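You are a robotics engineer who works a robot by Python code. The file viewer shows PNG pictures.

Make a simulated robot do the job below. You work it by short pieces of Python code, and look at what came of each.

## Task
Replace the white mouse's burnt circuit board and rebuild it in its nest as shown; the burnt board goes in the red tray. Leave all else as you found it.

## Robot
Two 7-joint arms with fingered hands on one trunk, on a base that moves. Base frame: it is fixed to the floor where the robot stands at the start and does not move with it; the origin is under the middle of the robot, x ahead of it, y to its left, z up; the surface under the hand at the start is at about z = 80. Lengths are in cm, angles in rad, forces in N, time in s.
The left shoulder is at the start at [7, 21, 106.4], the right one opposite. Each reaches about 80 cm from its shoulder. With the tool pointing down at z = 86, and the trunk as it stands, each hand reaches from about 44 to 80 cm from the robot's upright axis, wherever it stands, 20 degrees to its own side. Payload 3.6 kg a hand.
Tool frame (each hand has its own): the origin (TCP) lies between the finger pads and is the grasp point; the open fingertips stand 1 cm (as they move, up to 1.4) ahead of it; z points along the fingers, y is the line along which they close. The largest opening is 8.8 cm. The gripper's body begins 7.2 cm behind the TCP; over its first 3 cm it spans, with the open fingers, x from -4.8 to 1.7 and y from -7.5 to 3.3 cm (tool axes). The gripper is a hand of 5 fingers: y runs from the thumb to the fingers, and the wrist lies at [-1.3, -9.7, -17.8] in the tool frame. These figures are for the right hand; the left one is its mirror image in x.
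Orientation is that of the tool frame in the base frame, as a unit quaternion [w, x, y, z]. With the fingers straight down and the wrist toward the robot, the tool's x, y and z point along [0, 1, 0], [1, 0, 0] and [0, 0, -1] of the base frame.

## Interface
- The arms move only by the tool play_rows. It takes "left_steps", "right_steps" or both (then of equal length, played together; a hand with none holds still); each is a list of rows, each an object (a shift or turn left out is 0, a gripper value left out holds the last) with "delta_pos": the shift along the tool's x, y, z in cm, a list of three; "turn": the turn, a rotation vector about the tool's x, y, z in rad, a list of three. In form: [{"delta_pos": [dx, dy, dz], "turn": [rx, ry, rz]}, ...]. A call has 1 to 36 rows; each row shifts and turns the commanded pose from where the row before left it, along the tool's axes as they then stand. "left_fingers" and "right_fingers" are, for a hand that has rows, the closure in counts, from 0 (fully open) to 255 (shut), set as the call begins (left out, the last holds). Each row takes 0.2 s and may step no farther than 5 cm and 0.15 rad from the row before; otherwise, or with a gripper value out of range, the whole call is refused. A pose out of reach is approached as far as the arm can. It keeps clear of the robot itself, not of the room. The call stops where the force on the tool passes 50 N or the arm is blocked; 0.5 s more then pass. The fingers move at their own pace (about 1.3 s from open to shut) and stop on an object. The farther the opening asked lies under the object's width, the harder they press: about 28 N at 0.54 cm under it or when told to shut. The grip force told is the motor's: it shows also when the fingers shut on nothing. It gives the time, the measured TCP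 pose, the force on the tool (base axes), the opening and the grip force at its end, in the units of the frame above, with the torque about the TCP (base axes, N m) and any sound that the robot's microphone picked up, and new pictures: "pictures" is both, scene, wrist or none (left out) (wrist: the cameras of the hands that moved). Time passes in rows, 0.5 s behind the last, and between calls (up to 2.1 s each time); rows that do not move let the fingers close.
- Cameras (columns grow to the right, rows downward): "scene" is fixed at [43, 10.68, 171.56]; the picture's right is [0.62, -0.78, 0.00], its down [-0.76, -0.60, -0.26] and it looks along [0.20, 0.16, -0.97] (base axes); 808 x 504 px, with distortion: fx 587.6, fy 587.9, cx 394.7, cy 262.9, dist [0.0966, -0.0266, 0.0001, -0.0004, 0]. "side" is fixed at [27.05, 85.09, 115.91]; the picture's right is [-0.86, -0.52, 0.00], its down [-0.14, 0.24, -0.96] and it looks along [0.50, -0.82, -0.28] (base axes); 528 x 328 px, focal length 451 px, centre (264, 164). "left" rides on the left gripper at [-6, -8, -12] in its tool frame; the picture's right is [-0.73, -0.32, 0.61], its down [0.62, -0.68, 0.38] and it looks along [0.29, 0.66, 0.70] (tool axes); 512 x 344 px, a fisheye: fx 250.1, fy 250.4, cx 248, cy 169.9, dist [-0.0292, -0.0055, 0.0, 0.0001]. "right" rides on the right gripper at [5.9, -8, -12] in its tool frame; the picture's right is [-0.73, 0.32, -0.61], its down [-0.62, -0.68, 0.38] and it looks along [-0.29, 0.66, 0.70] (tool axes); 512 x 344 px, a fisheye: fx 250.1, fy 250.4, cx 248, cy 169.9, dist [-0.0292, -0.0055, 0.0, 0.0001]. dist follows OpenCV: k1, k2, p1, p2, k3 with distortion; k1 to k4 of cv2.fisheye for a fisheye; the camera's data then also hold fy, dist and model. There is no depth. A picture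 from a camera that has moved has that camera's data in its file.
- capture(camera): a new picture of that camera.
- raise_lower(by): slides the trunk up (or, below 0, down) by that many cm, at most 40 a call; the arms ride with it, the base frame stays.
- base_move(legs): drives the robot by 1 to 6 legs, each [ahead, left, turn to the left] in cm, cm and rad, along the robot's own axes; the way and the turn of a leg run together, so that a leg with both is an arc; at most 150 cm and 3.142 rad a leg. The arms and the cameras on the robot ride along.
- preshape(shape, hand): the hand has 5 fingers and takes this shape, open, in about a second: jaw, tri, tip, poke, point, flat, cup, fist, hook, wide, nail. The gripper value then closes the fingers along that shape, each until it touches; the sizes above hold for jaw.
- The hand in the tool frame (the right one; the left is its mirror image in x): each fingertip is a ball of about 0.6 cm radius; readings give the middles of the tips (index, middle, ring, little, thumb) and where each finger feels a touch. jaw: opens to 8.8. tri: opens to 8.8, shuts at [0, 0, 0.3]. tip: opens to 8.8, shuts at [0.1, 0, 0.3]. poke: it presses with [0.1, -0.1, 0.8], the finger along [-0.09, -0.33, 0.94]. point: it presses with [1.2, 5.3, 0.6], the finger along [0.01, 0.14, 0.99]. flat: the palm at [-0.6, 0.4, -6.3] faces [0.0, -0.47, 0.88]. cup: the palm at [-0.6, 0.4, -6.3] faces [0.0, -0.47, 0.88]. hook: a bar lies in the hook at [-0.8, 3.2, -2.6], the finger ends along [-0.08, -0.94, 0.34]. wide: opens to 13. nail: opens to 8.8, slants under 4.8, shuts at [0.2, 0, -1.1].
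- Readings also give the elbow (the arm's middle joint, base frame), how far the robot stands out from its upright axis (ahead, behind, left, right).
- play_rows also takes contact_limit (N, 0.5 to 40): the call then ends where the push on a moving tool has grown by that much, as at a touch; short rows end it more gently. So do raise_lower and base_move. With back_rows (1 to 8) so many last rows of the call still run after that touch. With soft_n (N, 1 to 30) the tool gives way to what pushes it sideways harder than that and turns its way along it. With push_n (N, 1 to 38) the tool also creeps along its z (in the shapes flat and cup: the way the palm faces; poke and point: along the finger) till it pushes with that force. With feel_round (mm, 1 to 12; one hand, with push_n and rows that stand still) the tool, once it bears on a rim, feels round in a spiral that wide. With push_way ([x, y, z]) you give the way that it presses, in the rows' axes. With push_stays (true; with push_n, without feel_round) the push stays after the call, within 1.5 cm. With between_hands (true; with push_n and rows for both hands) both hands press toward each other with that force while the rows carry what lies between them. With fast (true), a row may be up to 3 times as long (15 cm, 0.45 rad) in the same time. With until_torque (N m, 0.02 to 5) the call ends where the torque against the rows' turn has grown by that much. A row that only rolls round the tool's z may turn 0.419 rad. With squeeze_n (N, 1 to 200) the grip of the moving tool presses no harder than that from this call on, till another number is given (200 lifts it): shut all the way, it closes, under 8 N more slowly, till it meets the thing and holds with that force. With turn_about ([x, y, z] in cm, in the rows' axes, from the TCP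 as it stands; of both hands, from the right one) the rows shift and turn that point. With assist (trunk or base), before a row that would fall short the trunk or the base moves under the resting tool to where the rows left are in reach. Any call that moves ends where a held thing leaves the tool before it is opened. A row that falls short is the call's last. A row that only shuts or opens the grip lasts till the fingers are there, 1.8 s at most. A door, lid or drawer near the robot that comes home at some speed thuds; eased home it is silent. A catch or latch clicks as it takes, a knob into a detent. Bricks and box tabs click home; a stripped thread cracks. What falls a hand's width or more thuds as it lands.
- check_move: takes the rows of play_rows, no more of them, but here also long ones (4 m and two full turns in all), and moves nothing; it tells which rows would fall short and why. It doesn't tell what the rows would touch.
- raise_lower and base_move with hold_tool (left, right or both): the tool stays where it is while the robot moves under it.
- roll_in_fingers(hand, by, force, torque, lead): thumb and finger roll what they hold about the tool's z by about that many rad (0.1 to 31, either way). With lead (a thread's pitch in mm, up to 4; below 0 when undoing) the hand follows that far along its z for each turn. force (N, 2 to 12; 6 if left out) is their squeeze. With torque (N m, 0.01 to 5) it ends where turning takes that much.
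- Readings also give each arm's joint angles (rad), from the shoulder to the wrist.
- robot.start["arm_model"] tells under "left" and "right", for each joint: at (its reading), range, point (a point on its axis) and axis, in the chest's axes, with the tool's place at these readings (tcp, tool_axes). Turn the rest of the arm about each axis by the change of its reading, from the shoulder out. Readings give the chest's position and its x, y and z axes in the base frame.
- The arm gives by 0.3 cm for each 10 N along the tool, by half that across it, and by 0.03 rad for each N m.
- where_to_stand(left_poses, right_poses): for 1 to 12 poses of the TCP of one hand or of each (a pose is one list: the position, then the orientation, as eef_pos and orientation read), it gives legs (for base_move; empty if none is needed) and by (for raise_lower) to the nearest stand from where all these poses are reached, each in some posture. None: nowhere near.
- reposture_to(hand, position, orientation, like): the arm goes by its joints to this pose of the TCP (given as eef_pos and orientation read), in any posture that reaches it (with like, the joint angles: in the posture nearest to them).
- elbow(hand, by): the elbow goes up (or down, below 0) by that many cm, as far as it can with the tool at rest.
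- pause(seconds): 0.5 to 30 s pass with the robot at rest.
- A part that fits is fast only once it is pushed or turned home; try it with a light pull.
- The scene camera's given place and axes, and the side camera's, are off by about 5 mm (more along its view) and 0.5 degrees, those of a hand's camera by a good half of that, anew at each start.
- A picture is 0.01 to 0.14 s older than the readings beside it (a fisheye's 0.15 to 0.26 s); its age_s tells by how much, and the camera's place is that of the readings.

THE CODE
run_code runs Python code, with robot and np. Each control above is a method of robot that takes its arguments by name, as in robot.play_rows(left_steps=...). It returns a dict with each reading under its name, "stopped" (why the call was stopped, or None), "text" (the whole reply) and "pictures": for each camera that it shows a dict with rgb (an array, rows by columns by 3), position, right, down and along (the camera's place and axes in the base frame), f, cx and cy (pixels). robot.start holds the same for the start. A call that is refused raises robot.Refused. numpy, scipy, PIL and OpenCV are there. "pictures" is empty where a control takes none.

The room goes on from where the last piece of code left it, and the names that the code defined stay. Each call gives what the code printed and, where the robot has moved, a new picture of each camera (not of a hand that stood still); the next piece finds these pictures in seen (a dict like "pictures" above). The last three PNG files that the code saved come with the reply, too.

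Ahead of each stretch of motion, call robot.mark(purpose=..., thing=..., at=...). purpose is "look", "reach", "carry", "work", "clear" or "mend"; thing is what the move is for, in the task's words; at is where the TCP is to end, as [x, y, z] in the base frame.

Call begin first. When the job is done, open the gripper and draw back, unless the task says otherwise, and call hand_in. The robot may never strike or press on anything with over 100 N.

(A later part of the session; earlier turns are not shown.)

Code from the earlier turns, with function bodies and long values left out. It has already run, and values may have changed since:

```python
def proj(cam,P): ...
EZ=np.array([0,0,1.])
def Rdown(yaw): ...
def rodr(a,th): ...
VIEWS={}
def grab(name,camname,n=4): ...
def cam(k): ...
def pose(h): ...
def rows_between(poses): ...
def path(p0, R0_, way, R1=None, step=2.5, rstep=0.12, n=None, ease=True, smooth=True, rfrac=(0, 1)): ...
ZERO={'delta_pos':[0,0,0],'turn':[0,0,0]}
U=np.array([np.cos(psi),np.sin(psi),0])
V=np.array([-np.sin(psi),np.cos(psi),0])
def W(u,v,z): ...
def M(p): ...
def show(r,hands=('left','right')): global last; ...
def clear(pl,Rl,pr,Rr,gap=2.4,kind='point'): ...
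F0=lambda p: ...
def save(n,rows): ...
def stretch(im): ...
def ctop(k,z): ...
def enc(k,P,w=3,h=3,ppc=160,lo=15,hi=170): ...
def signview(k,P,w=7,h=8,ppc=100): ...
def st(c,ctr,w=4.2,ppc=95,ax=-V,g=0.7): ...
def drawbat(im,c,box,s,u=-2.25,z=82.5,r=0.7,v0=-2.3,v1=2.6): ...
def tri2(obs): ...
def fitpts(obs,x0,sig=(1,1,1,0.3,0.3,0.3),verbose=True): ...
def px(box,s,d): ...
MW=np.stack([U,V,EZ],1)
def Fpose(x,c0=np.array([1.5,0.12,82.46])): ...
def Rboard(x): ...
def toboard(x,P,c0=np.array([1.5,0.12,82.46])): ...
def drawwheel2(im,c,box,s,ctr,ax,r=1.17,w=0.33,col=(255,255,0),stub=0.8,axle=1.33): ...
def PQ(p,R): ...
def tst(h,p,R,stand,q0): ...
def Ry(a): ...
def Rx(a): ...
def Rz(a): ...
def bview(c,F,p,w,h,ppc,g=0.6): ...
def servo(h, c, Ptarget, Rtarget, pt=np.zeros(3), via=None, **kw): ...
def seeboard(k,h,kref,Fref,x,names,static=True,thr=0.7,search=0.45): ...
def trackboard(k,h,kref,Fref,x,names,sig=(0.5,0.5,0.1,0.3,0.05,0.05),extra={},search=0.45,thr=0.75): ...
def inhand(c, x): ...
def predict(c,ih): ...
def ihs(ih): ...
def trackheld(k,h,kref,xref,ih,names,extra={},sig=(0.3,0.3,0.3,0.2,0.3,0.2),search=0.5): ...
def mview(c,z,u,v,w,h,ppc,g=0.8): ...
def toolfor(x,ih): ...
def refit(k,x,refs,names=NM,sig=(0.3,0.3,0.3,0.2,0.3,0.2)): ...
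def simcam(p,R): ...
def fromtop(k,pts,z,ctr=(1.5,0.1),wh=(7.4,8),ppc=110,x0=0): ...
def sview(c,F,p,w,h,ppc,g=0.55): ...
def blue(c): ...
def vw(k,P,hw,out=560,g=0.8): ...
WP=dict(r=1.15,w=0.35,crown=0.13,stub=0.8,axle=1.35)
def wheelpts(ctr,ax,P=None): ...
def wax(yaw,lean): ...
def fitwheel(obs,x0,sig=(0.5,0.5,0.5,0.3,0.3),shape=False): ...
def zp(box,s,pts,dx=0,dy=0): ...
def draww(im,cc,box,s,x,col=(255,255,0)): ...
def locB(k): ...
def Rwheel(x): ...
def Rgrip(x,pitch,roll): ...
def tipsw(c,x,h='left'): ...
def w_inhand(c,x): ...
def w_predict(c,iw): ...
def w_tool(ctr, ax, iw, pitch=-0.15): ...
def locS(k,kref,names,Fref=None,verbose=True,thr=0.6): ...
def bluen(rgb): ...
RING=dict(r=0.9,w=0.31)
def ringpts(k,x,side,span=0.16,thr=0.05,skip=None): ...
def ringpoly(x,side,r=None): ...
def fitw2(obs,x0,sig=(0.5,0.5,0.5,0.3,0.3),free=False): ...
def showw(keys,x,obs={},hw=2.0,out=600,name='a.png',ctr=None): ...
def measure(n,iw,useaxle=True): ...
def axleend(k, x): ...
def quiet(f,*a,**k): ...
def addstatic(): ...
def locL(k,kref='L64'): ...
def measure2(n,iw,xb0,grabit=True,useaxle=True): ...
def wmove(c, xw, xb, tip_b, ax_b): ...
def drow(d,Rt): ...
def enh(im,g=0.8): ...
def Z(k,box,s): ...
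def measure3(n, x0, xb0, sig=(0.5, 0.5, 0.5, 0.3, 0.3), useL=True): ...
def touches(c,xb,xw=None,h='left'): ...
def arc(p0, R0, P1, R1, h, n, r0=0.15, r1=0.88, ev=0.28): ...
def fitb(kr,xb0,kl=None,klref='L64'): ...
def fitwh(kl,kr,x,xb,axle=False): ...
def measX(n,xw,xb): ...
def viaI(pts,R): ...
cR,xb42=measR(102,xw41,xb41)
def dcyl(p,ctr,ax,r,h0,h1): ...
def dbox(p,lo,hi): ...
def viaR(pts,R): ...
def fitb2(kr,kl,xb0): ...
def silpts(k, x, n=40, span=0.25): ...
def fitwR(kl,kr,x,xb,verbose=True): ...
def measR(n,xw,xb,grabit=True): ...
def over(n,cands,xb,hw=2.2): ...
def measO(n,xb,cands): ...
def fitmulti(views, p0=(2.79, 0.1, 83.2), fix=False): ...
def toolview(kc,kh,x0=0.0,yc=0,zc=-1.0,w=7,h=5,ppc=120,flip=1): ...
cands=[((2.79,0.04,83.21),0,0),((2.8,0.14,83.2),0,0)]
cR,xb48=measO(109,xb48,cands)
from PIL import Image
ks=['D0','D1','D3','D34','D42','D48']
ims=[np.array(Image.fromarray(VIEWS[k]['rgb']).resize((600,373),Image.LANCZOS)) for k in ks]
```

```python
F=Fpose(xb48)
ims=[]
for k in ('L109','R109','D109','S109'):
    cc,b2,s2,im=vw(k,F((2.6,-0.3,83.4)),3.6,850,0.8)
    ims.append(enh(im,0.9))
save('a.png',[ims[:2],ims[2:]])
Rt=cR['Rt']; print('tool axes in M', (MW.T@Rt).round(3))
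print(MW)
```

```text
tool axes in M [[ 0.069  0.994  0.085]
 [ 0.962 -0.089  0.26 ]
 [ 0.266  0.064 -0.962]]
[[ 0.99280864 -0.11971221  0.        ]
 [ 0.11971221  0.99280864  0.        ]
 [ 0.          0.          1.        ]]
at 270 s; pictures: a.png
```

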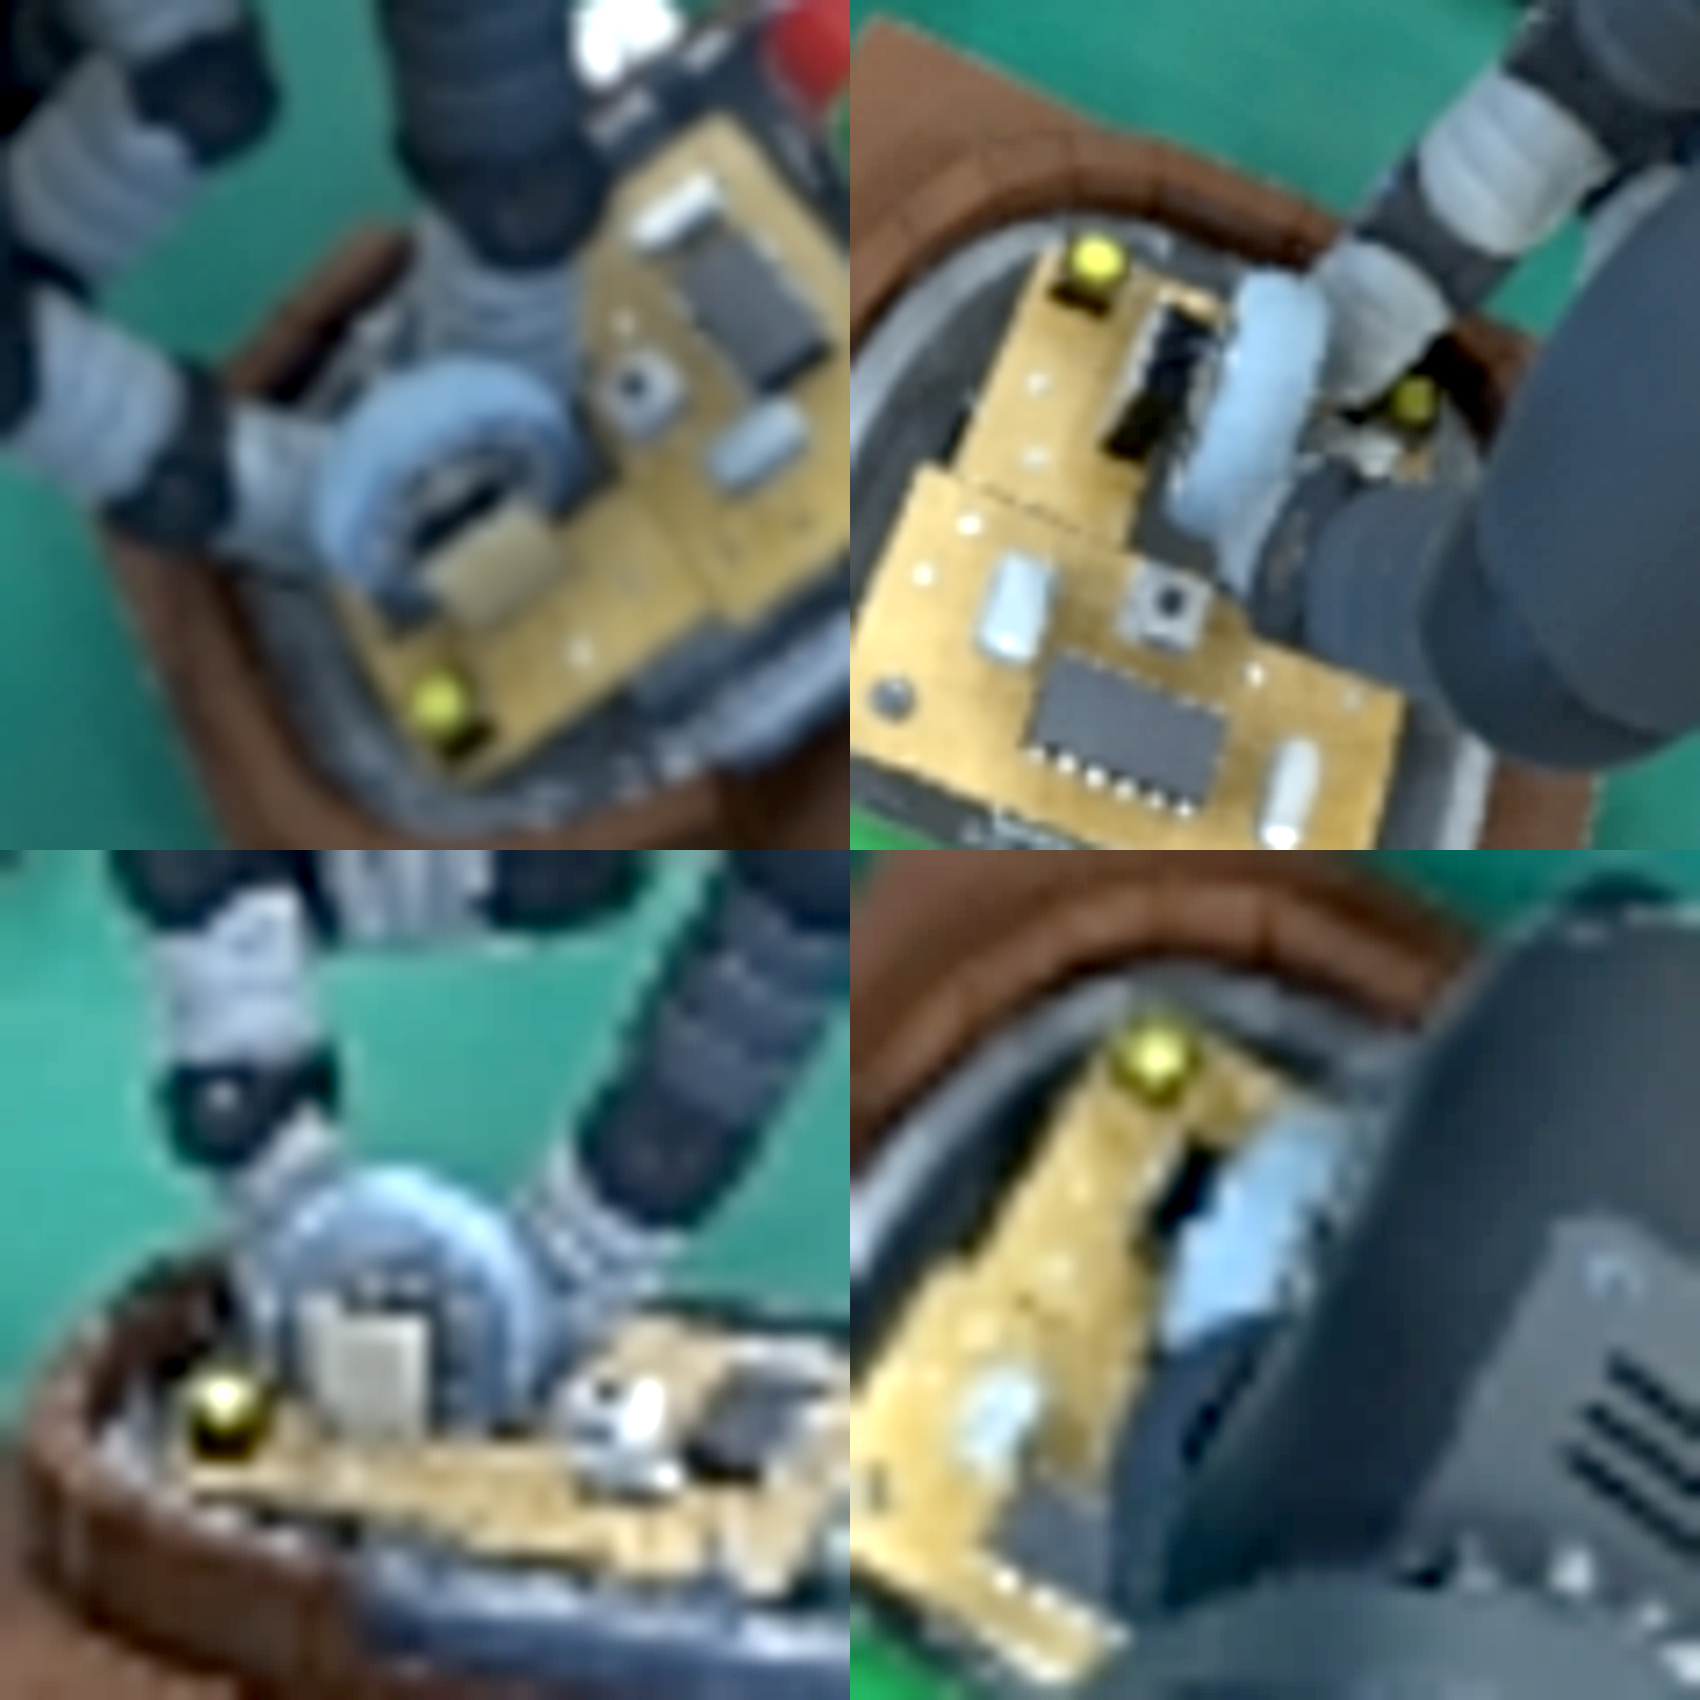

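```python
from scipy.ndimage import map_coordinates
print(WP,RING)
def unroll(k,xb,r=1.17,a0=-70,a1=110,ppc=300,vr=(-0.7,0.9)):
    F=Fpose(xb); cc=cam(k); an=np.radians(np.linspace(a0,a1,500)); vs=np.arange(vr[1],vr[0],-1/ppc)
    O=F((2.8,0,83.21)); eu=F((3.8,0,83.21))-O; ev=F((2.8,1,83.21))-O; ez=F((2.8,0,84.21))-O
    P=O+r*(-np.sin(an)[:,None,None]*eu+np.cos(an)[:,None,None]*ez)+vs[None,:,None]*ev
    uv=proj(cc,P.reshape(-1,3)); im=np.stack([map_coordinates(cc['rgb'][...,i].astype(float),[uv[:,1],uv[:,0]],order=3) for i in range(3)],-1).reshape(len(an),len(vs),3)
    return im,an,vs
import cv2
ims=[]
for k in ('R104','R106','R107','R108','R109'):
    xb=xb48
    try:
        xb=quiet(fitb2,k,'L'+k[1:],xb48)
    except Exception as e: print(e)
    im,an,vs=unroll(k,xb,ppc=200)
    im8=np.ascontiguousarray(np.clip(im*1.3,0,255).astype(np.uint8))
    for v,col in ((0.14,(255,0,0)),(0.14+WP['w'],(255,0,0)),(0.14-WP['w'],(255,0,0))):
        x=int((vs[0]-v)*200); im8[::6,x]=col
    ims.append(im8); print(k,xb.round(3), toboard(xb,cam(k)['position']).round(1))
save('a.png',[ims])
```

```text
{'r': 1.19, 'w': 0.325, 'crown': 0.12, 'stub': 0.77, 'axle': 1.27} {'r': np.float64(0.8848936153271976), 'w': 0.31}
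R104 [-0.009  0.04  -0.065  0.019  0.002  0.003] [-5.9  1.4 96. ]
R106 [-0.056  0.067 -0.059  0.037 -0.006  0.012] [-6.   2.  95.6]
R107 [-0.049  0.071 -0.073  0.039 -0.006  0.007] [-5.9  2.1 95.7]
R108 [-0.048  0.074 -0.009  0.031 -0.021  0.008] [-5.5  2.4 95.8]
R109 [-0.048  0.074 -0.009  0.031 -0.021  0.008] [-5.5  2.4 95.8]
at 270 s; pictures: a.png
```

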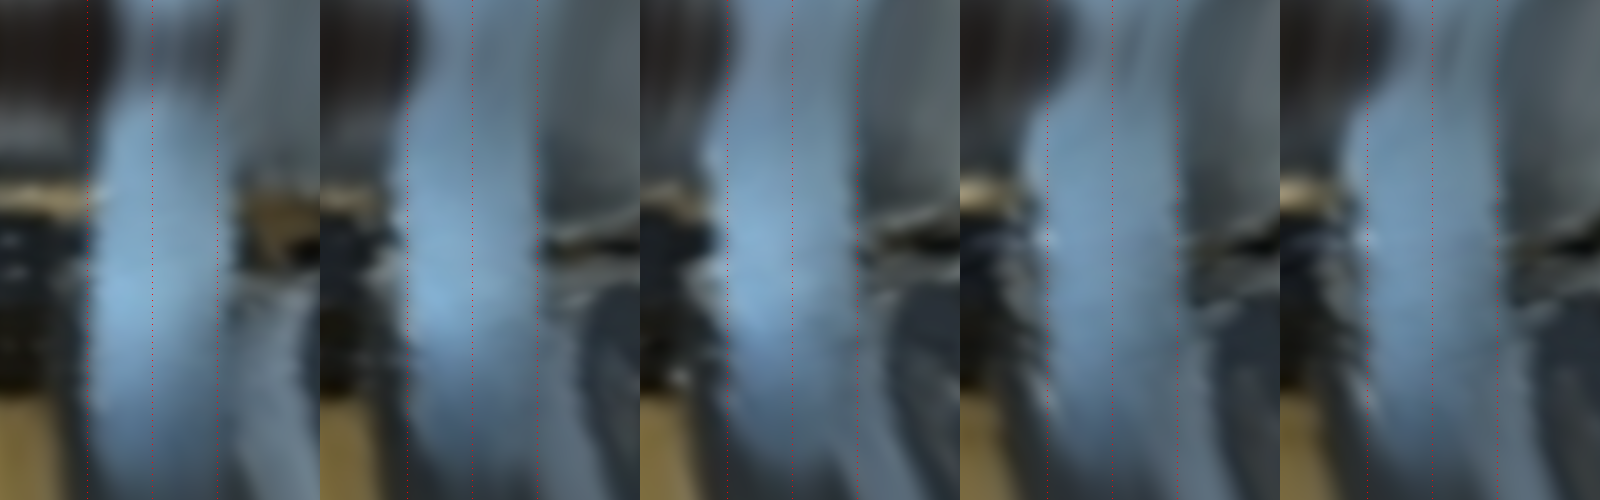

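```python
def pushrows(c,d,yaw=0,pitch=0,roll=0,piv=None,n=4):
    p0,R0=c['tcp'],c['Rt']; piv=p0 if piv is None else piv; ps=[]
    for t in np.linspace(0,1,n+1):
        Q=rodr(EZ,yaw*t)@rodr(V,pitch*t)@rodr(U,roll*t)
        ps.append((piv+Q@(p0-piv)+t*(MW@np.array(d,float)),Q@R0))
    return rows_between(ps)
def FM(h='right'):
    print('F(M)',(MW.T@np.array(last[h+'_contact_force'])).round(1),'T(M)',(MW.T@np.array(last[h+'_wrist_torque'])).round(3))
F=Fpose(xb48)
rows=pushrows(cR,(0,0.16,-0.04),yaw=-0.07,pitch=0.05,piv=F((3.8,-0.2,83.45)))
print(robot.check_move(right_steps=rows)['text'][:400])
robot.mark(purpose='work',thing='scroll wheel',at=[float(a) for a in W(2.7,-0.12,83.66)])
r=robot.play_rows(right_steps=rows+[ZERO]*2,contact_limit=16); show(r,('right',)); FM()
cR,xb48=measO(110,xb48,cands)
```

```text
every row is in reach
right fingertips at the last pose, as now bent (base frame): [[59.9, 19.4, 83.4], [58.4, 17.3, 88.1], [58.2, 15.8, 88.3], [58.1, 14.7, 88.4], [57.8, 19.1, 83.5]]
t 271.4 stopped: None
  right [58.83, 19.09, 83.65] M [ 2.790e+00 -6.000e-02  8.365e+01] [-0.088, 0.712, 0.689, 0.103] F [1.4, -6.5, 0.4] T [0.01, 0.01, 0.0] gap 1.57 grip 5.2 q [1.403, 0.213, -1.911, 2.07, -2.639, 1.278, -1.112]
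  | left_mean force: [0.11, -0.07, 0.03]
  | right_mean force: [0.78, -6.44, 1.0]
  | right_touch: [[0.19, 1.01, 0.42], -, -, -, [-0.28, -0.86, 0.26]]
F(M) [ 0.6 -6.6  0.4] T(M) [0.011 0.009 0.   ]
L110 9 med 0.26 corr [ 0.12  -0.096 -0.122 -0.002 -0.002  0.003] sd [0.01 0.02 0.02] tcp M [ 7.02  7.33 87.44]
R110 16 med 0.30 corr [ 0.041 -0.001 -0.122  0.001  0.001 -0.001] sd [0.01 0.01 0.02] tcp M [ 2.77 -0.13 83.65]
board [-0.037  0.121  0.012  0.015 -0.022  0.018] sd [0.01  0.008 0.027 0.003 0.011 0.007] res 0.7 {'R110': ['bL', 'RL', 'RR', 'pRL', 'sL', 'FL'], 'L110': ['pRL', 'RL', 'sL', 'bL', 'FL']}
tips [[3.85, -0.39, 83.33], [1.64, -0.03, 83.41]]
0 tip [0.01, 1.48, 0.31] touch [ 3.84 -0.17 83.34] 
4 tip [-0.49, -0.93, 0.14] touch [ 1.91 -0.34 83.3 ]
at 271 s; pictures: scene, right, side, a.png
```

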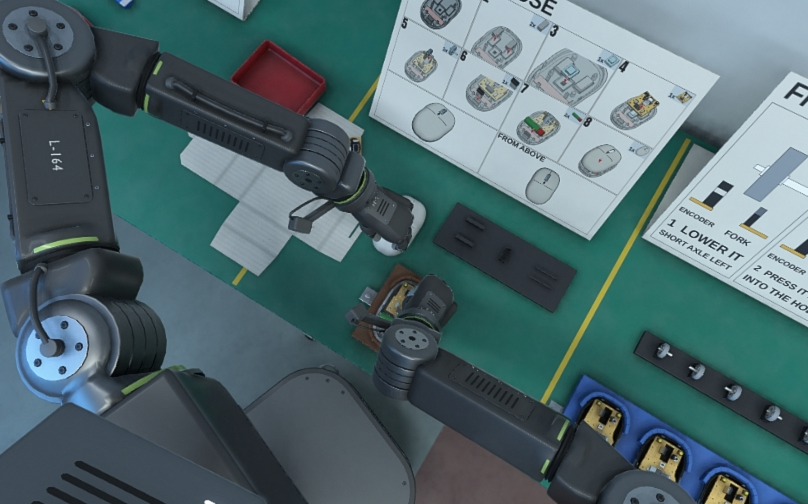

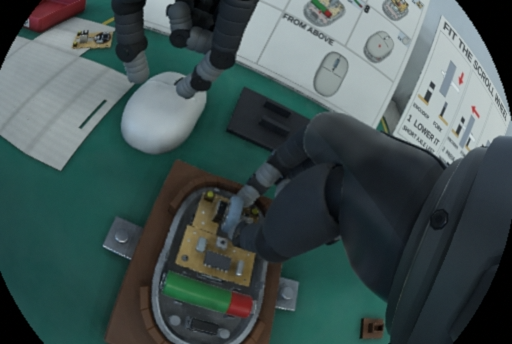

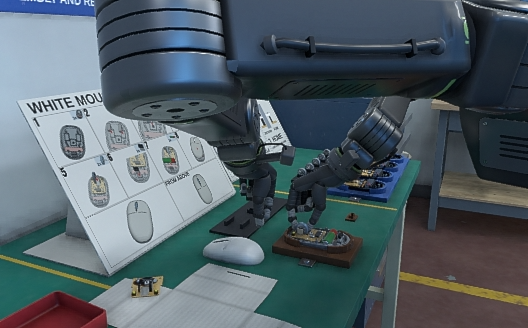

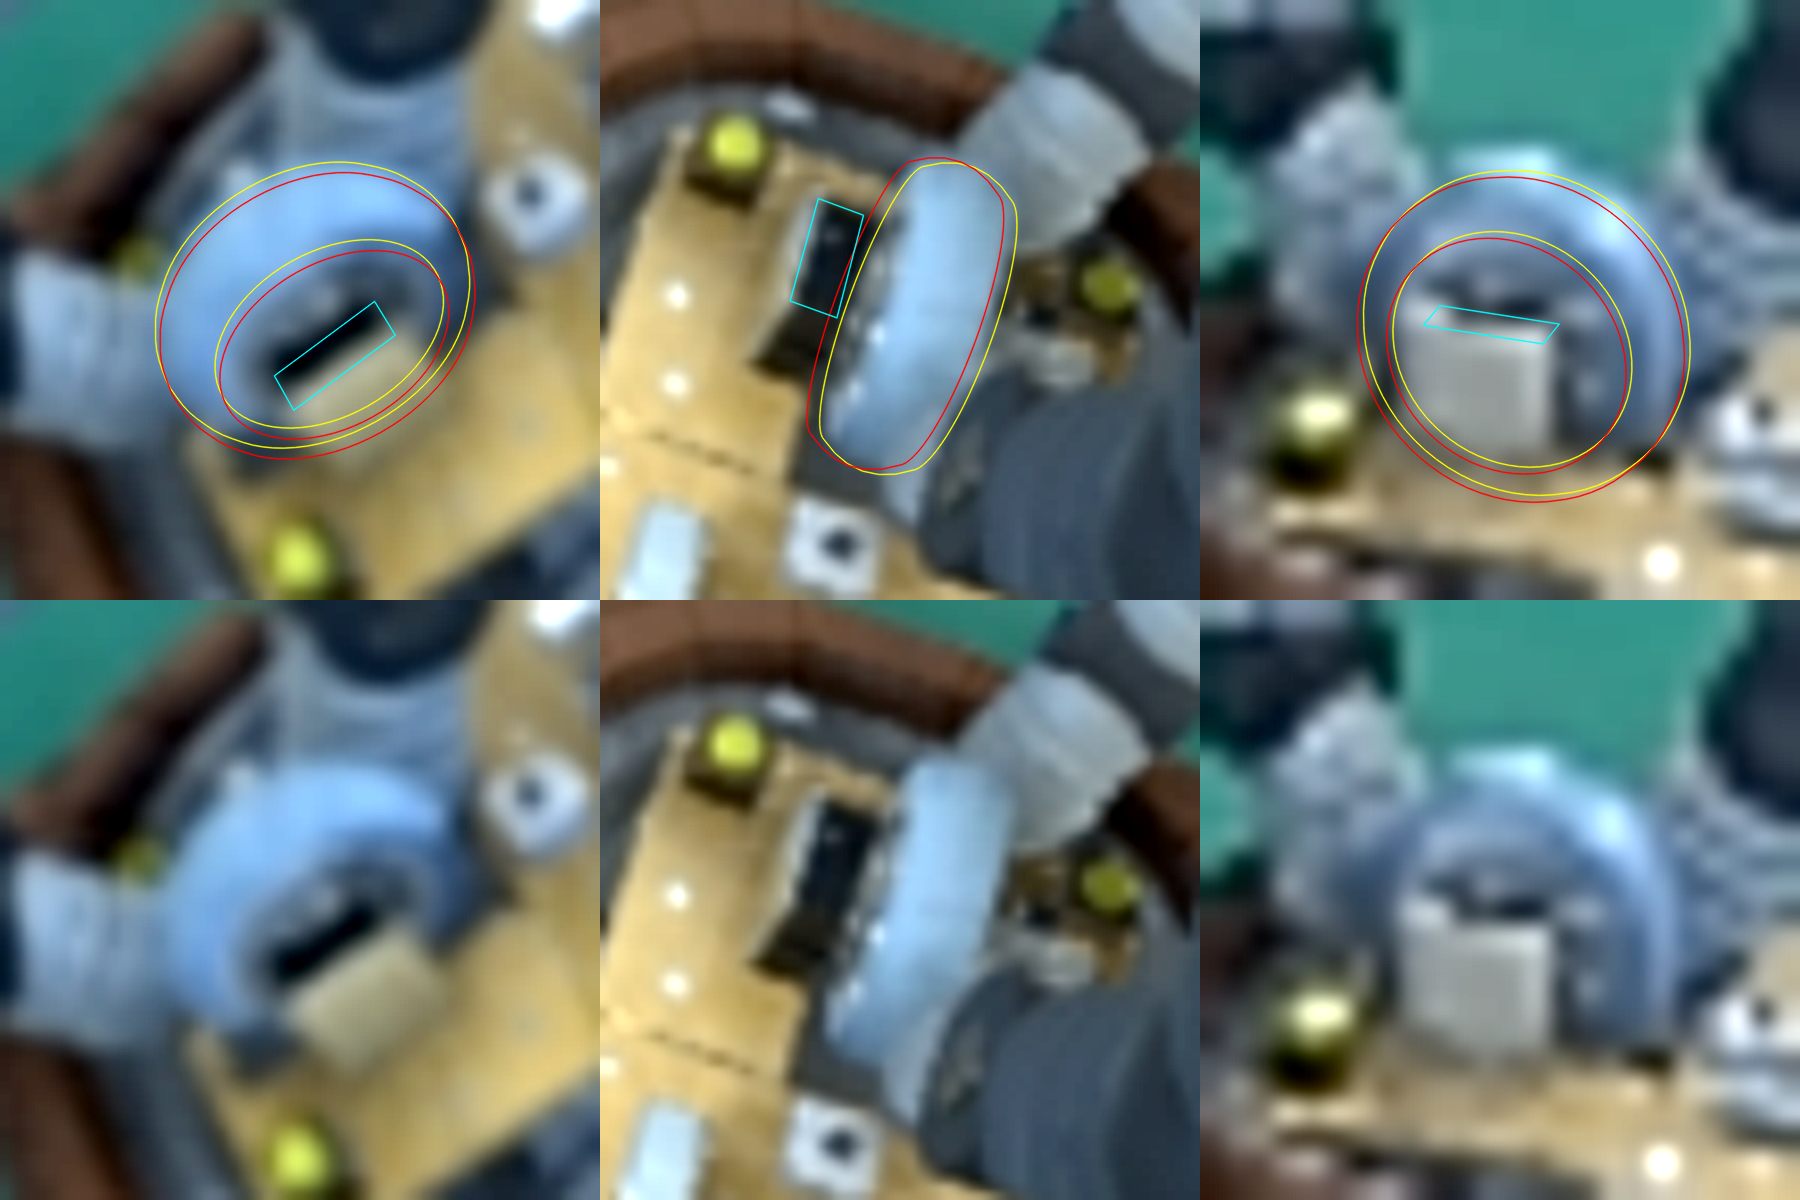

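```python
F=Fpose(xb42)
ims=[]
for n in range(86,104):
    k='R%d'%n
    cc,b2,s2,im=vw(k,F((2.8,-0.7,83.4)),3.0,300,0.8); im=np.ascontiguousarray(enh(im,0.9)); cv2.putText(im,k,(5,20),0,0.7,(255,255,0),2); ims.append(im)
    print(k,M(cam(k)['tcp']).round(2),(MW.T@cam(k)['Rt'])[:,1].round(2),(MW.T@cam(k)['Rt'])[:,2].round(2),'| L',M(cam('L%d'%n)['tcp']).round(2))
save('a.png',[ims[0:6],ims[6:12],ims[12:18]])
ims=[]
for n in range(86,104):
    k='L%d'%n
    cc,b2,s2,im=vw(k,F((2.8,-0.7,83.4)),3.0,300,0.8); im=np.ascontiguousarray(enh(im,0.9)); cv2.putText(im,k,(5,20),0,0.7,(255,255,0),2); ims.append(im)
save('b.png',[ims[0:6],ims[6:12],ims[12:18]])
```

```text
R86 [ 6.32 -8.48 85.26] [0.94 0.21 0.28] [ 0.21  0.31 -0.93] | L [ 2.650e+00 -6.000e-02  8.367e+01]
R87 [ 6.32 -8.48 85.26] [0.94 0.21 0.28] [ 0.21  0.31 -0.93] | L [ 2.640e+00 -6.000e-02  8.362e+01]
R88 [ 6.32 -8.48 85.26] [0.94 0.21 0.28] [ 0.21  0.31 -0.93] | L [ 2.17  0.36 84.35]
R89 [ 6.32 -8.47 85.26] [0.94 0.21 0.28] [ 0.21  0.31 -0.93] | L [ 2.2   0.7  83.97]
R90 [ 6.32 -8.47 85.26] [0.94 0.21 0.28] [ 0.21  0.31 -0.93] | L [ 2.8  -0.22 83.87]
R91 [ 6.32 -8.48 85.26] [0.94 0.21 0.28] [ 0.21  0.31 -0.93] | L [ 2.76  0.18 84.32]
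R92 [ 6.32 -8.48 85.26] [0.94 0.21 0.28] [ 0.21  0.31 -0.93] | L [ 2.73  0.49 84.03]
R93 [ 6.32 -8.48 85.27] [0.94 0.21 0.28] [ 0.21  0.31 -0.93] | L [ 2.7   0.77 84.11]
R94 [ 6.32 -8.48 85.26] [0.94 0.21 0.28] [ 0.21  0.31 -0.93] | L [ 2.67  0.82 84.04]
R95 [ 6.3  -8.49 85.27] [0.94 0.21 0.28] [ 0.21  0.31 -0.93] | L [ 2.72  0.92 84.04]
R96 [ 6.32 -8.48 85.26] [0.94 0.21 0.28] [ 0.21  0.31 -0.93] | L [ 2.78  0.26 84.07]
R97 [ 6.31 -8.49 85.27] [0.94 0.21 0.28] [ 0.21  0.31 -0.93] | L [ 2.74  0.55 83.69]
R98 [ 6.29 -8.52 85.28] [0.94 0.21 0.28] [ 0.21  0.31 -0.93] | L [ 2.75  0.91 83.88]
R99 [ 6.32 -8.47 85.27] [0.94 0.21 0.28] [ 0.21  0.31 -0.93] | L [ 2.67  0.26 83.63]
R100 [ 6.29 -8.56 85.26] [0.94 0.21 0.28] [ 0.21  0.31 -0.93] | L [ 2.56  0.84 83.44]
R101 [ 6.32 -8.48 85.26] [0.94 0.21 0.28] [ 0.21  0.31 -0.93] | L [2.680e+00 7.000e-02 8.629e+01]
R102 [ 2.76 -1.44 85.2 ] [ 1.   -0.02  0.09] [ 0.09  0.28 -0.96] | L [ 7.08  7.44 87.41]
R103 [ 2.79 -0.84 84.14] [ 1.   -0.02  0.09] [ 0.09  0.28 -0.96] | L [ 7.04  7.39 87.42]
at 271 s; pictures: a.png, b.png
```

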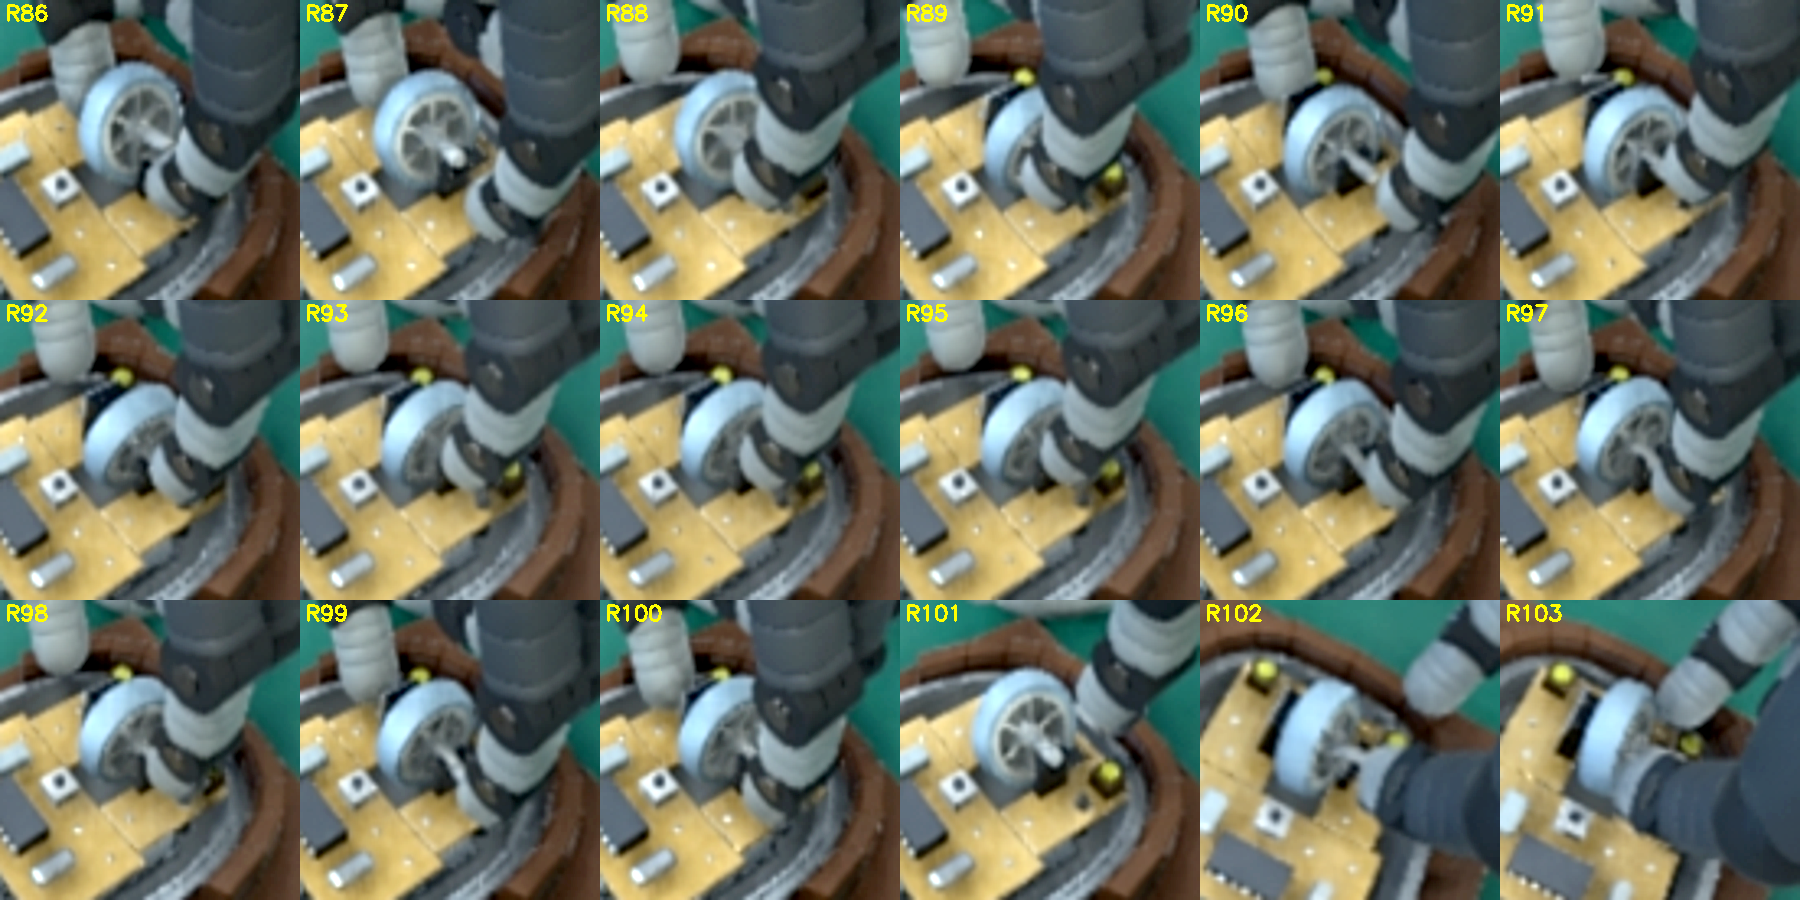

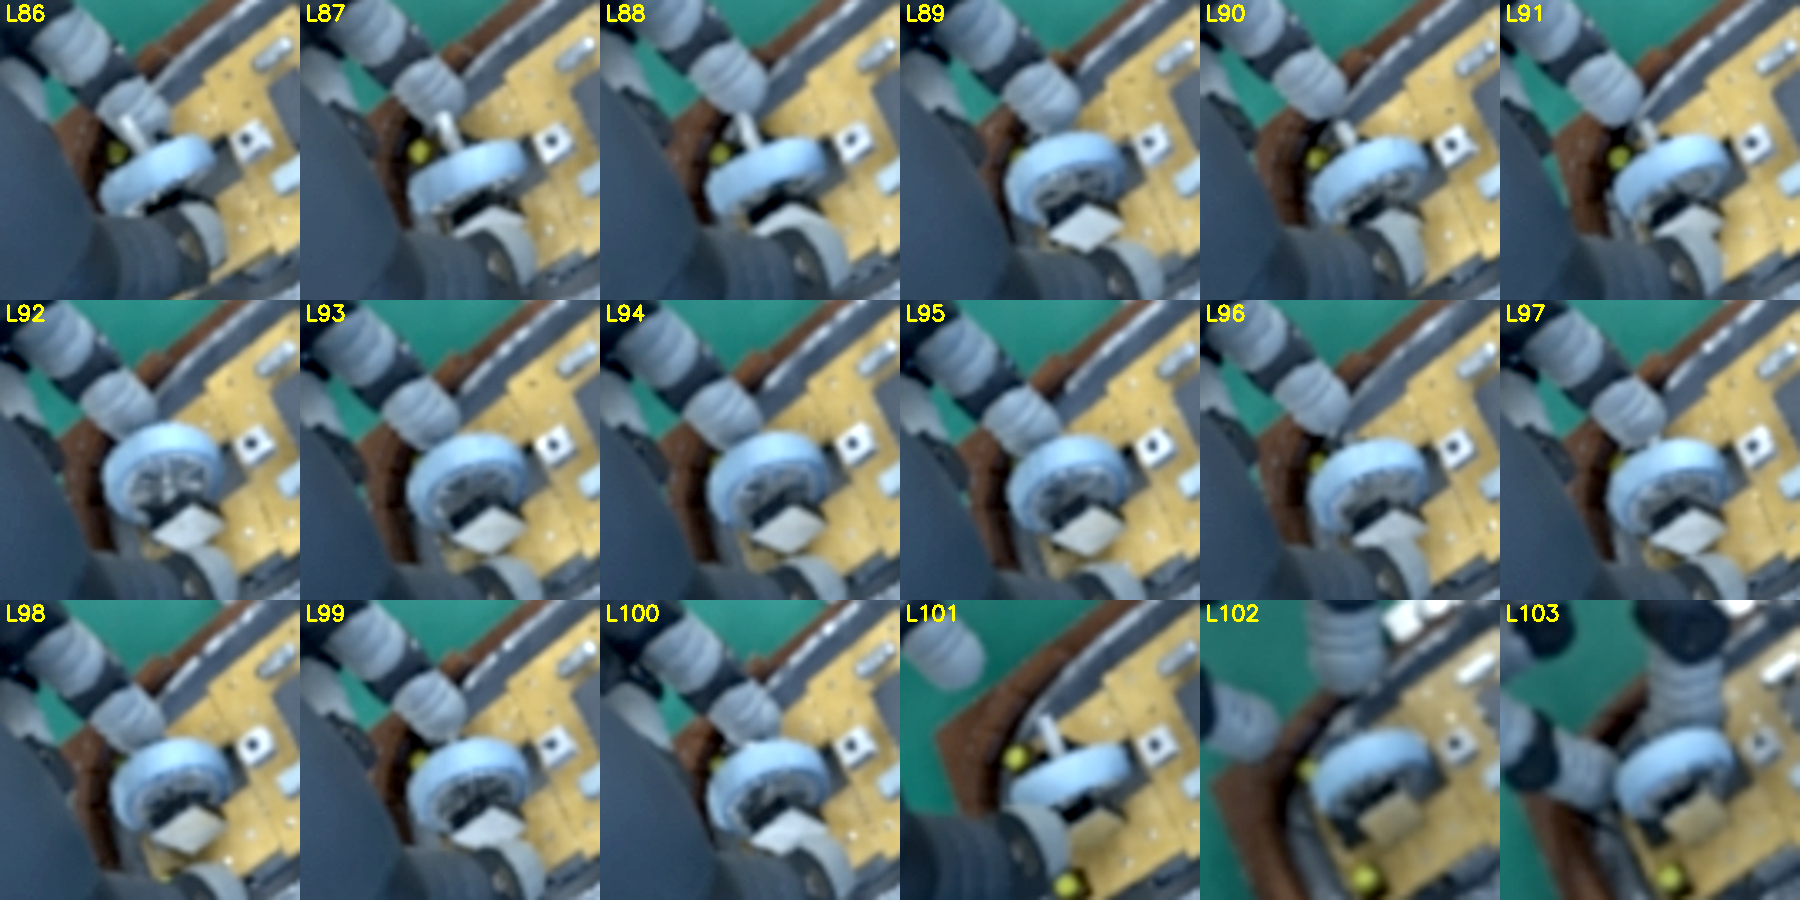

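```python
def unr(keys,xbs=None):
    ims=[]
    for i,k in enumerate(keys):
        xb=quiet(fitb2,k,'L'+k[1:],xb48) if xbs is None else xbs[i]
        im,an,vs=unroll(k,xb,ppc=200,vr=(-0.9,1.3))
        im8=np.ascontiguousarray(np.clip(im*1.3,0,255).astype(np.uint8))
        for v,col in ((0.14,(255,0,0)),(0.14+WP['w'],(255,0,0)),(0.14-WP['w'],(255,0,0))):
            x=int((vs[0]-v)*200); im8[::2,x]=col
        cv2.putText(im8,k,(5,20),0,0.7,(255,255,0),2)
        ims.append(im8); print(k,xb.round(3), toboard(xb,cam(k)['position']).round(1))
    save('b.png',[ims])
unr(['R104','R107','R109','R110'])
pR,RR_=pose('right'); pL,RL_=pose('left')
print((MW.T@RR_).round(3))
for roll in (0,0.1,0.2):
  for pit in (0.0,0.1,0.2):
    Rn=rodr(U,roll)@rodr(V,-0.0+pit)@Rdown(0.12)
    P=W(2.0,-1.7,83.7)
    ps=path(pR,RR_,[pR+np.array([0,-0.6,1.5]),P],Rn,n=8)
    t=robot.check_move(right_steps=rows_between(ps))['text'].split('\n')[0]
    print(roll,pit,(MW.T@Rn)[:,1].round(2),(MW.T@Rn)[:,2].round(2),t[:150],clear(pL,RL_,P,Rn))
```

```text
R104 [-0.007  0.039 -0.07   0.017  0.003  0.003] [-5.9  1.4 96. ]
R107 [-0.049  0.074 -0.068  0.039 -0.007  0.005] [-5.9  2.1 95.7]
R109 [-0.052  0.074 -0.007  0.03  -0.022  0.011] [-5.6  2.4 95.8]
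R110 [-0.037  0.122  0.016  0.014 -0.022  0.019] [-4.9  2.9 96.1]
[[ 0.144  0.988  0.057]
 [ 0.953 -0.154  0.262]
 [ 0.268  0.017 -0.963]]
0 0.0 [1. 0. 0.] [ 0.  0. -1.] every row is in reach {'all': (np.float64(3.6), np.int64(9), 1), 'cam': (np.float64(8.7), np.int64(4), 4), 'body': (np.float64(4.5), np.int64(1), 1)}
0 0.1 [ 1.  -0.  -0.1] [-0.1  0.  -1. ] every row is in reach {'all': (np.float64(3.4), np.int64(9), 1), 'cam': (np.float64(7.9), np.int64(4), 4), 'body': (np.float64(4.4), np.int64(1), 1)}
0 0.2 [ 0.98  0.   -0.2 ] [-0.2  -0.   -0.98] every row is in reach {'all': (np.float64(3.2), np.int64(9), 1), 'cam': (np.float64(7.2), np.int64(4), 4), 'body': (np.float64(4.3), np.int64(1), 1)}
0.1 0.0 [ 1.  0. -0.] [-0.   0.1 -1. ] every row is in reach {'all': (np.float64(4.2), np.int64(9), 1), 'cam': (np.float64(9.7), np.int64(4), 4), 'body': (np.float64(5.1), np.int64(1), 1)}
0.1 0.1 [ 1.    0.01 -0.1 ] [-0.1   0.1  -0.99] every row is in reach {'all': (np.float64(4.0), np.int64(9), 1), 'cam': (np.float64(9.1), np.int64(4), 4), 'body': (np.float64(5.0), np.int64(1), 1)}
0.1 0.2 [ 0.98  0.02 -0.2 ] [-0.2   0.1  -0.98] every row is in reach {'all': (np.float64(3.8), np.int64(9), 1), 'cam': (np.float64(8.5), np.int64(4), 4), 'body': (np.float64(4.9), np.int64(1), 1)}
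0.2 0.0 [ 1.  0. -0.] [-0.    0.2  -0.98] every row is in reach {'all': (np.float64(4.8), np.int64(9), 9), 'cam': (np.float64(10.8), np.int64(4), 4), 'body': (np.float64(5.6), np.int64(1), 1)}
0.2 0.1 [ 1.    0.02 -0.1 ] [-0.1   0.2  -0.98] every row is in reach {'all': (np.float64(4.6), np.int64(9), 1), 'cam': (np.float64(10.3), np.int64(4), 4), 'body': (np.float64(5.6), np.int64(1), 1)}
0.2 0.2 [ 0.98  0.04 -0.19] [-0.2   0.19 -0.96] every row is in reach {'all': (np.float64(4.4), np.int64(9), 1), 'cam': (np.float64(9.9), np.int64(4), 4), 'body': (np.float64(5.5), np.int64(1), 1)}
at 271 s; pictures: scene, side, b.png
```

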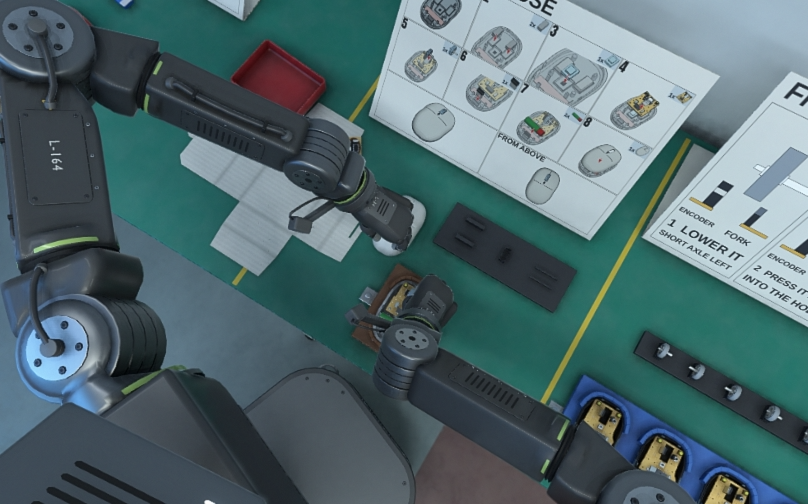

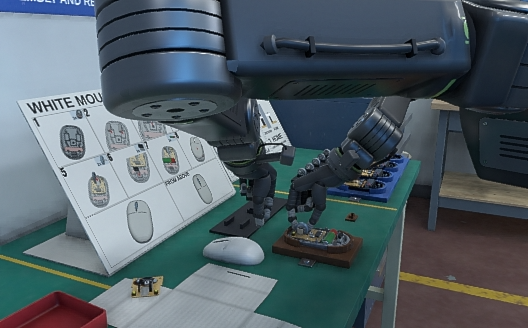

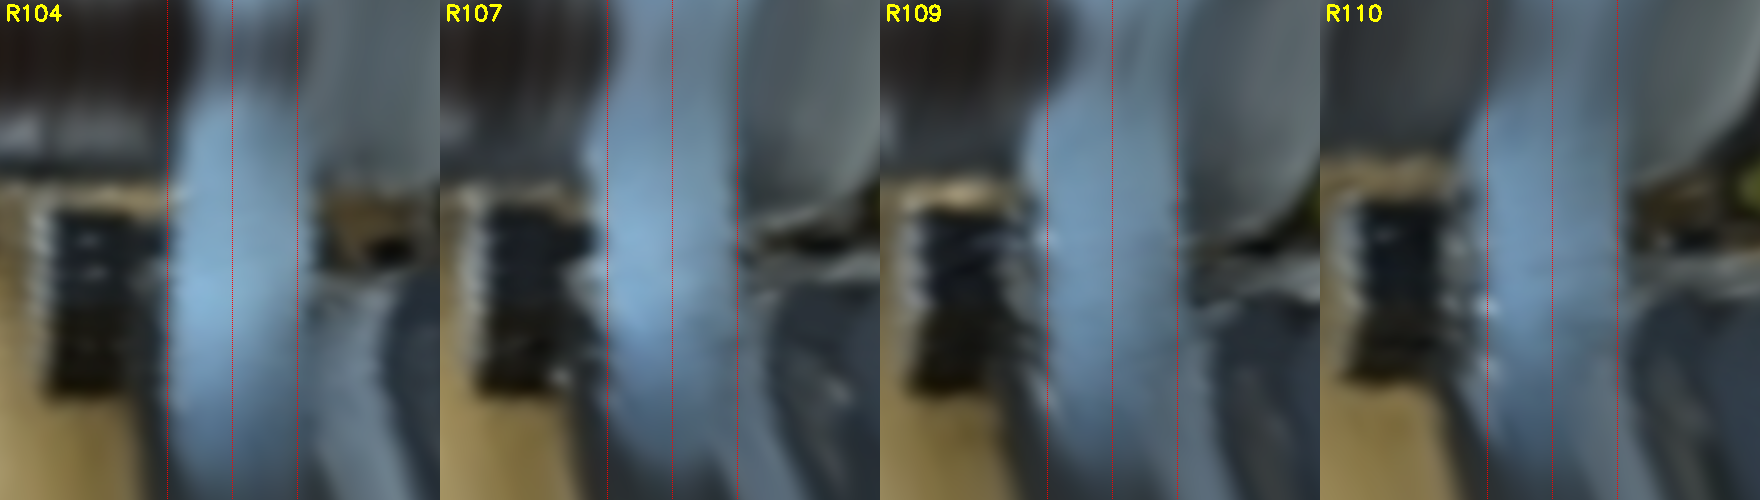

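```python
IDX=np.array([-0.02,1.06,0.36]); THB=np.array([0,-1.18,0.22])
RA=rodr(U,0.08)@rodr(V,0.08)@Rdown(0.12)
F=Fpose(xb42); print(xb42)
p0,R0=cR['tcp'],cR['Rt']
PI=F((2.8,-2.15,83.95))
P1=PI-RA@IDX
ps=path(p0,R0,[p0+MW@np.array([0,-0.62,0.22])],n=3,ease=False)
q=ps[-1][0]
ps+=path(q,R0,[q+MW@np.array([0,-0.35,0.6]),q+MW@np.array([-0.25,-1.2,0.85]),P1],RA,n=9,rfrac=(0.25,1))[1:]
for p,Rr in ps: print(toboard(xb42,p+Rr@IDX).round(2),toboard(xb42,p+Rr@THB).round(2))
rows=rows_between(ps); print(robot.check_move(right_steps=rows)['text'][:200])
```

```text
[-0.04170172  0.02877165 -0.03521473  0.00194786 -0.00402647  0.00026588]
[ 3.88 -0.26 83.35] [1.660e+00 8.000e-02 8.346e+01]
[ 3.87 -0.46 83.42] [ 1.66 -0.13 83.53]
[ 3.87 -0.67 83.5 ] [ 1.66 -0.34 83.6 ]
[ 3.87 -0.88 83.57] [ 1.66 -0.54 83.67]
[ 3.87 -0.96 83.7 ] [ 1.66 -0.62 83.81]
[ 3.87 -1.08 83.9 ] [ 1.65 -0.74 84.  ]
[ 3.85 -1.26 84.1 ] [ 1.63 -0.95 84.22]
[ 3.77 -1.52 84.23] [ 1.55 -1.27 84.38]
[ 3.65 -1.81 84.29] [ 1.42 -1.63 84.48]
[ 3.41 -2.02 84.25] [ 1.19 -1.9  84.48]
[ 3.15 -2.09 84.13] [ 0.93 -2.03 84.4 ]
[ 2.94 -2.13 84.02] [ 0.72 -2.1  84.32]
[ 2.8  -2.15 83.95] [ 0.58 -2.15 84.27]
every row is in reach
right fingertips at the last pose, as now bent (base frame): [[59.4, 17.3, 83.9], [58.3, 16.1, 89.1], [58.3, 14.6, 89.5], [58.4, 13.6, 89.9], [57.2, 16.5, 84.3]]
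at 271 s; pictures: scene, side
```

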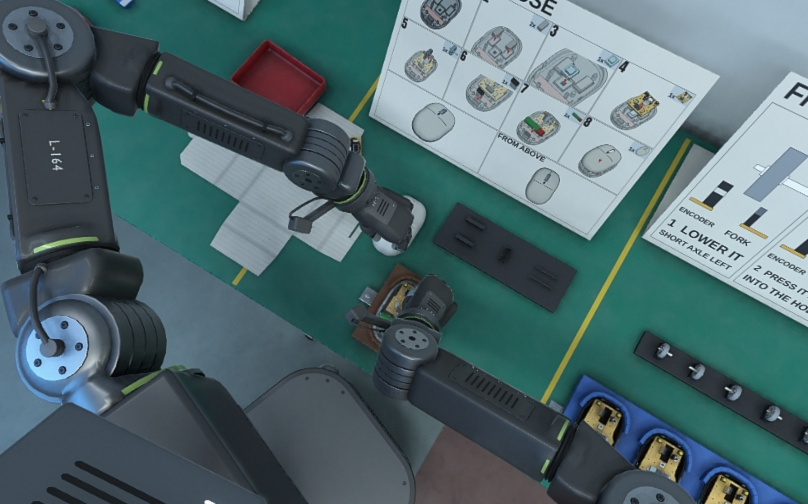

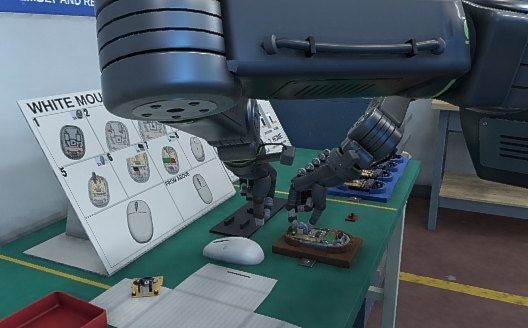

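```python
ps=path(p0,R0,[p0+MW@np.array([0,-0.76,0.2])],n=3,ease=False)
q=ps[-1][0]
ps+=path(q,R0,[q+MW@np.array([0,-0.3,0.6]),q+MW@np.array([-0.25,-1.15,0.85]),P1+MW@np.array([0,-0.1,0])],RA,n=9,rfrac=(0.25,1))[1:]
robot.mark(purpose='reach',thing='scroll wheel axle',at=[float(a) for a in P1])
r=robot.play_rows(right_steps=rows_between(ps)); show(r,('right',)); FM()
cR,xb49=measO(111,xb42,cands)
print('idx',toboard(xb49,cR['tcp']+cR['Rt']@np.array(last['right_fingertips'][0])).round(2))
unr(['R104','R110','R111'])
```

```text
t 273.9 stopped: stopped in row 11 (right hand): the held thing left the tool; the commanded pose is now the measured one
  right [58.69, 17.34, 84.47] M [ 2.44 -1.79 84.47] [-0.073, 0.684, 0.725, 0.042] F [0.5, -0.2, 0.1] T [0.02, 0.01, -0.03] gap 1.26 grip 0.0 q [1.559, 0.206, -1.972, 2.075, -2.457, 1.194, -1.215]
  | stopped in row 11 (right hand): the held thing left the tool; the commanded pose is now the measured one
F(M) [ 0.5 -0.3  0.1] T(M) [ 0.021  0.008 -0.03 ]
L111 9 med 0.23 corr [ 0.038 -0.047 -0.113 -0.003 -0.002  0.003] sd [0.01 0.02 0.02] tcp M [ 7.05  7.42 87.42]
R111 18 med 0.16 corr [-0.031  0.122 -0.077 -0.009  0.003  0.01 ] sd [0.01 0.01 0.02] tcp M [ 2.36 -1.72 84.52]
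board [0.368 0.483 0.193 0.038 0.123 0.063] sd [0.091 0.098 0.092 0.037 0.044 0.045] res 0.99 {'R111': [], 'L111': ['RL', 'sL']}
tips [[2.85, -2.07, 84.29], [0.61, -1.86, 84.36]]
0 tip [-0.06, 1.23, 0.41] touch None 
4 tip [0.0, -1.3, 0.2] touch None 
idx [ 3.02 -2.12 84.24]
R104 [-0.007  0.039 -0.07   0.017  0.003  0.003] [-5.9  1.4 96. ]
R110 [-0.037  0.122  0.016  0.014 -0.022  0.019] [-4.9  2.9 96.1]
R111 [0.349 0.52  0.264 0.03  0.118 0.067] [-5.8  3.6 96.1]
at 274 s; pictures: scene, right, side, a.png, b.png
```

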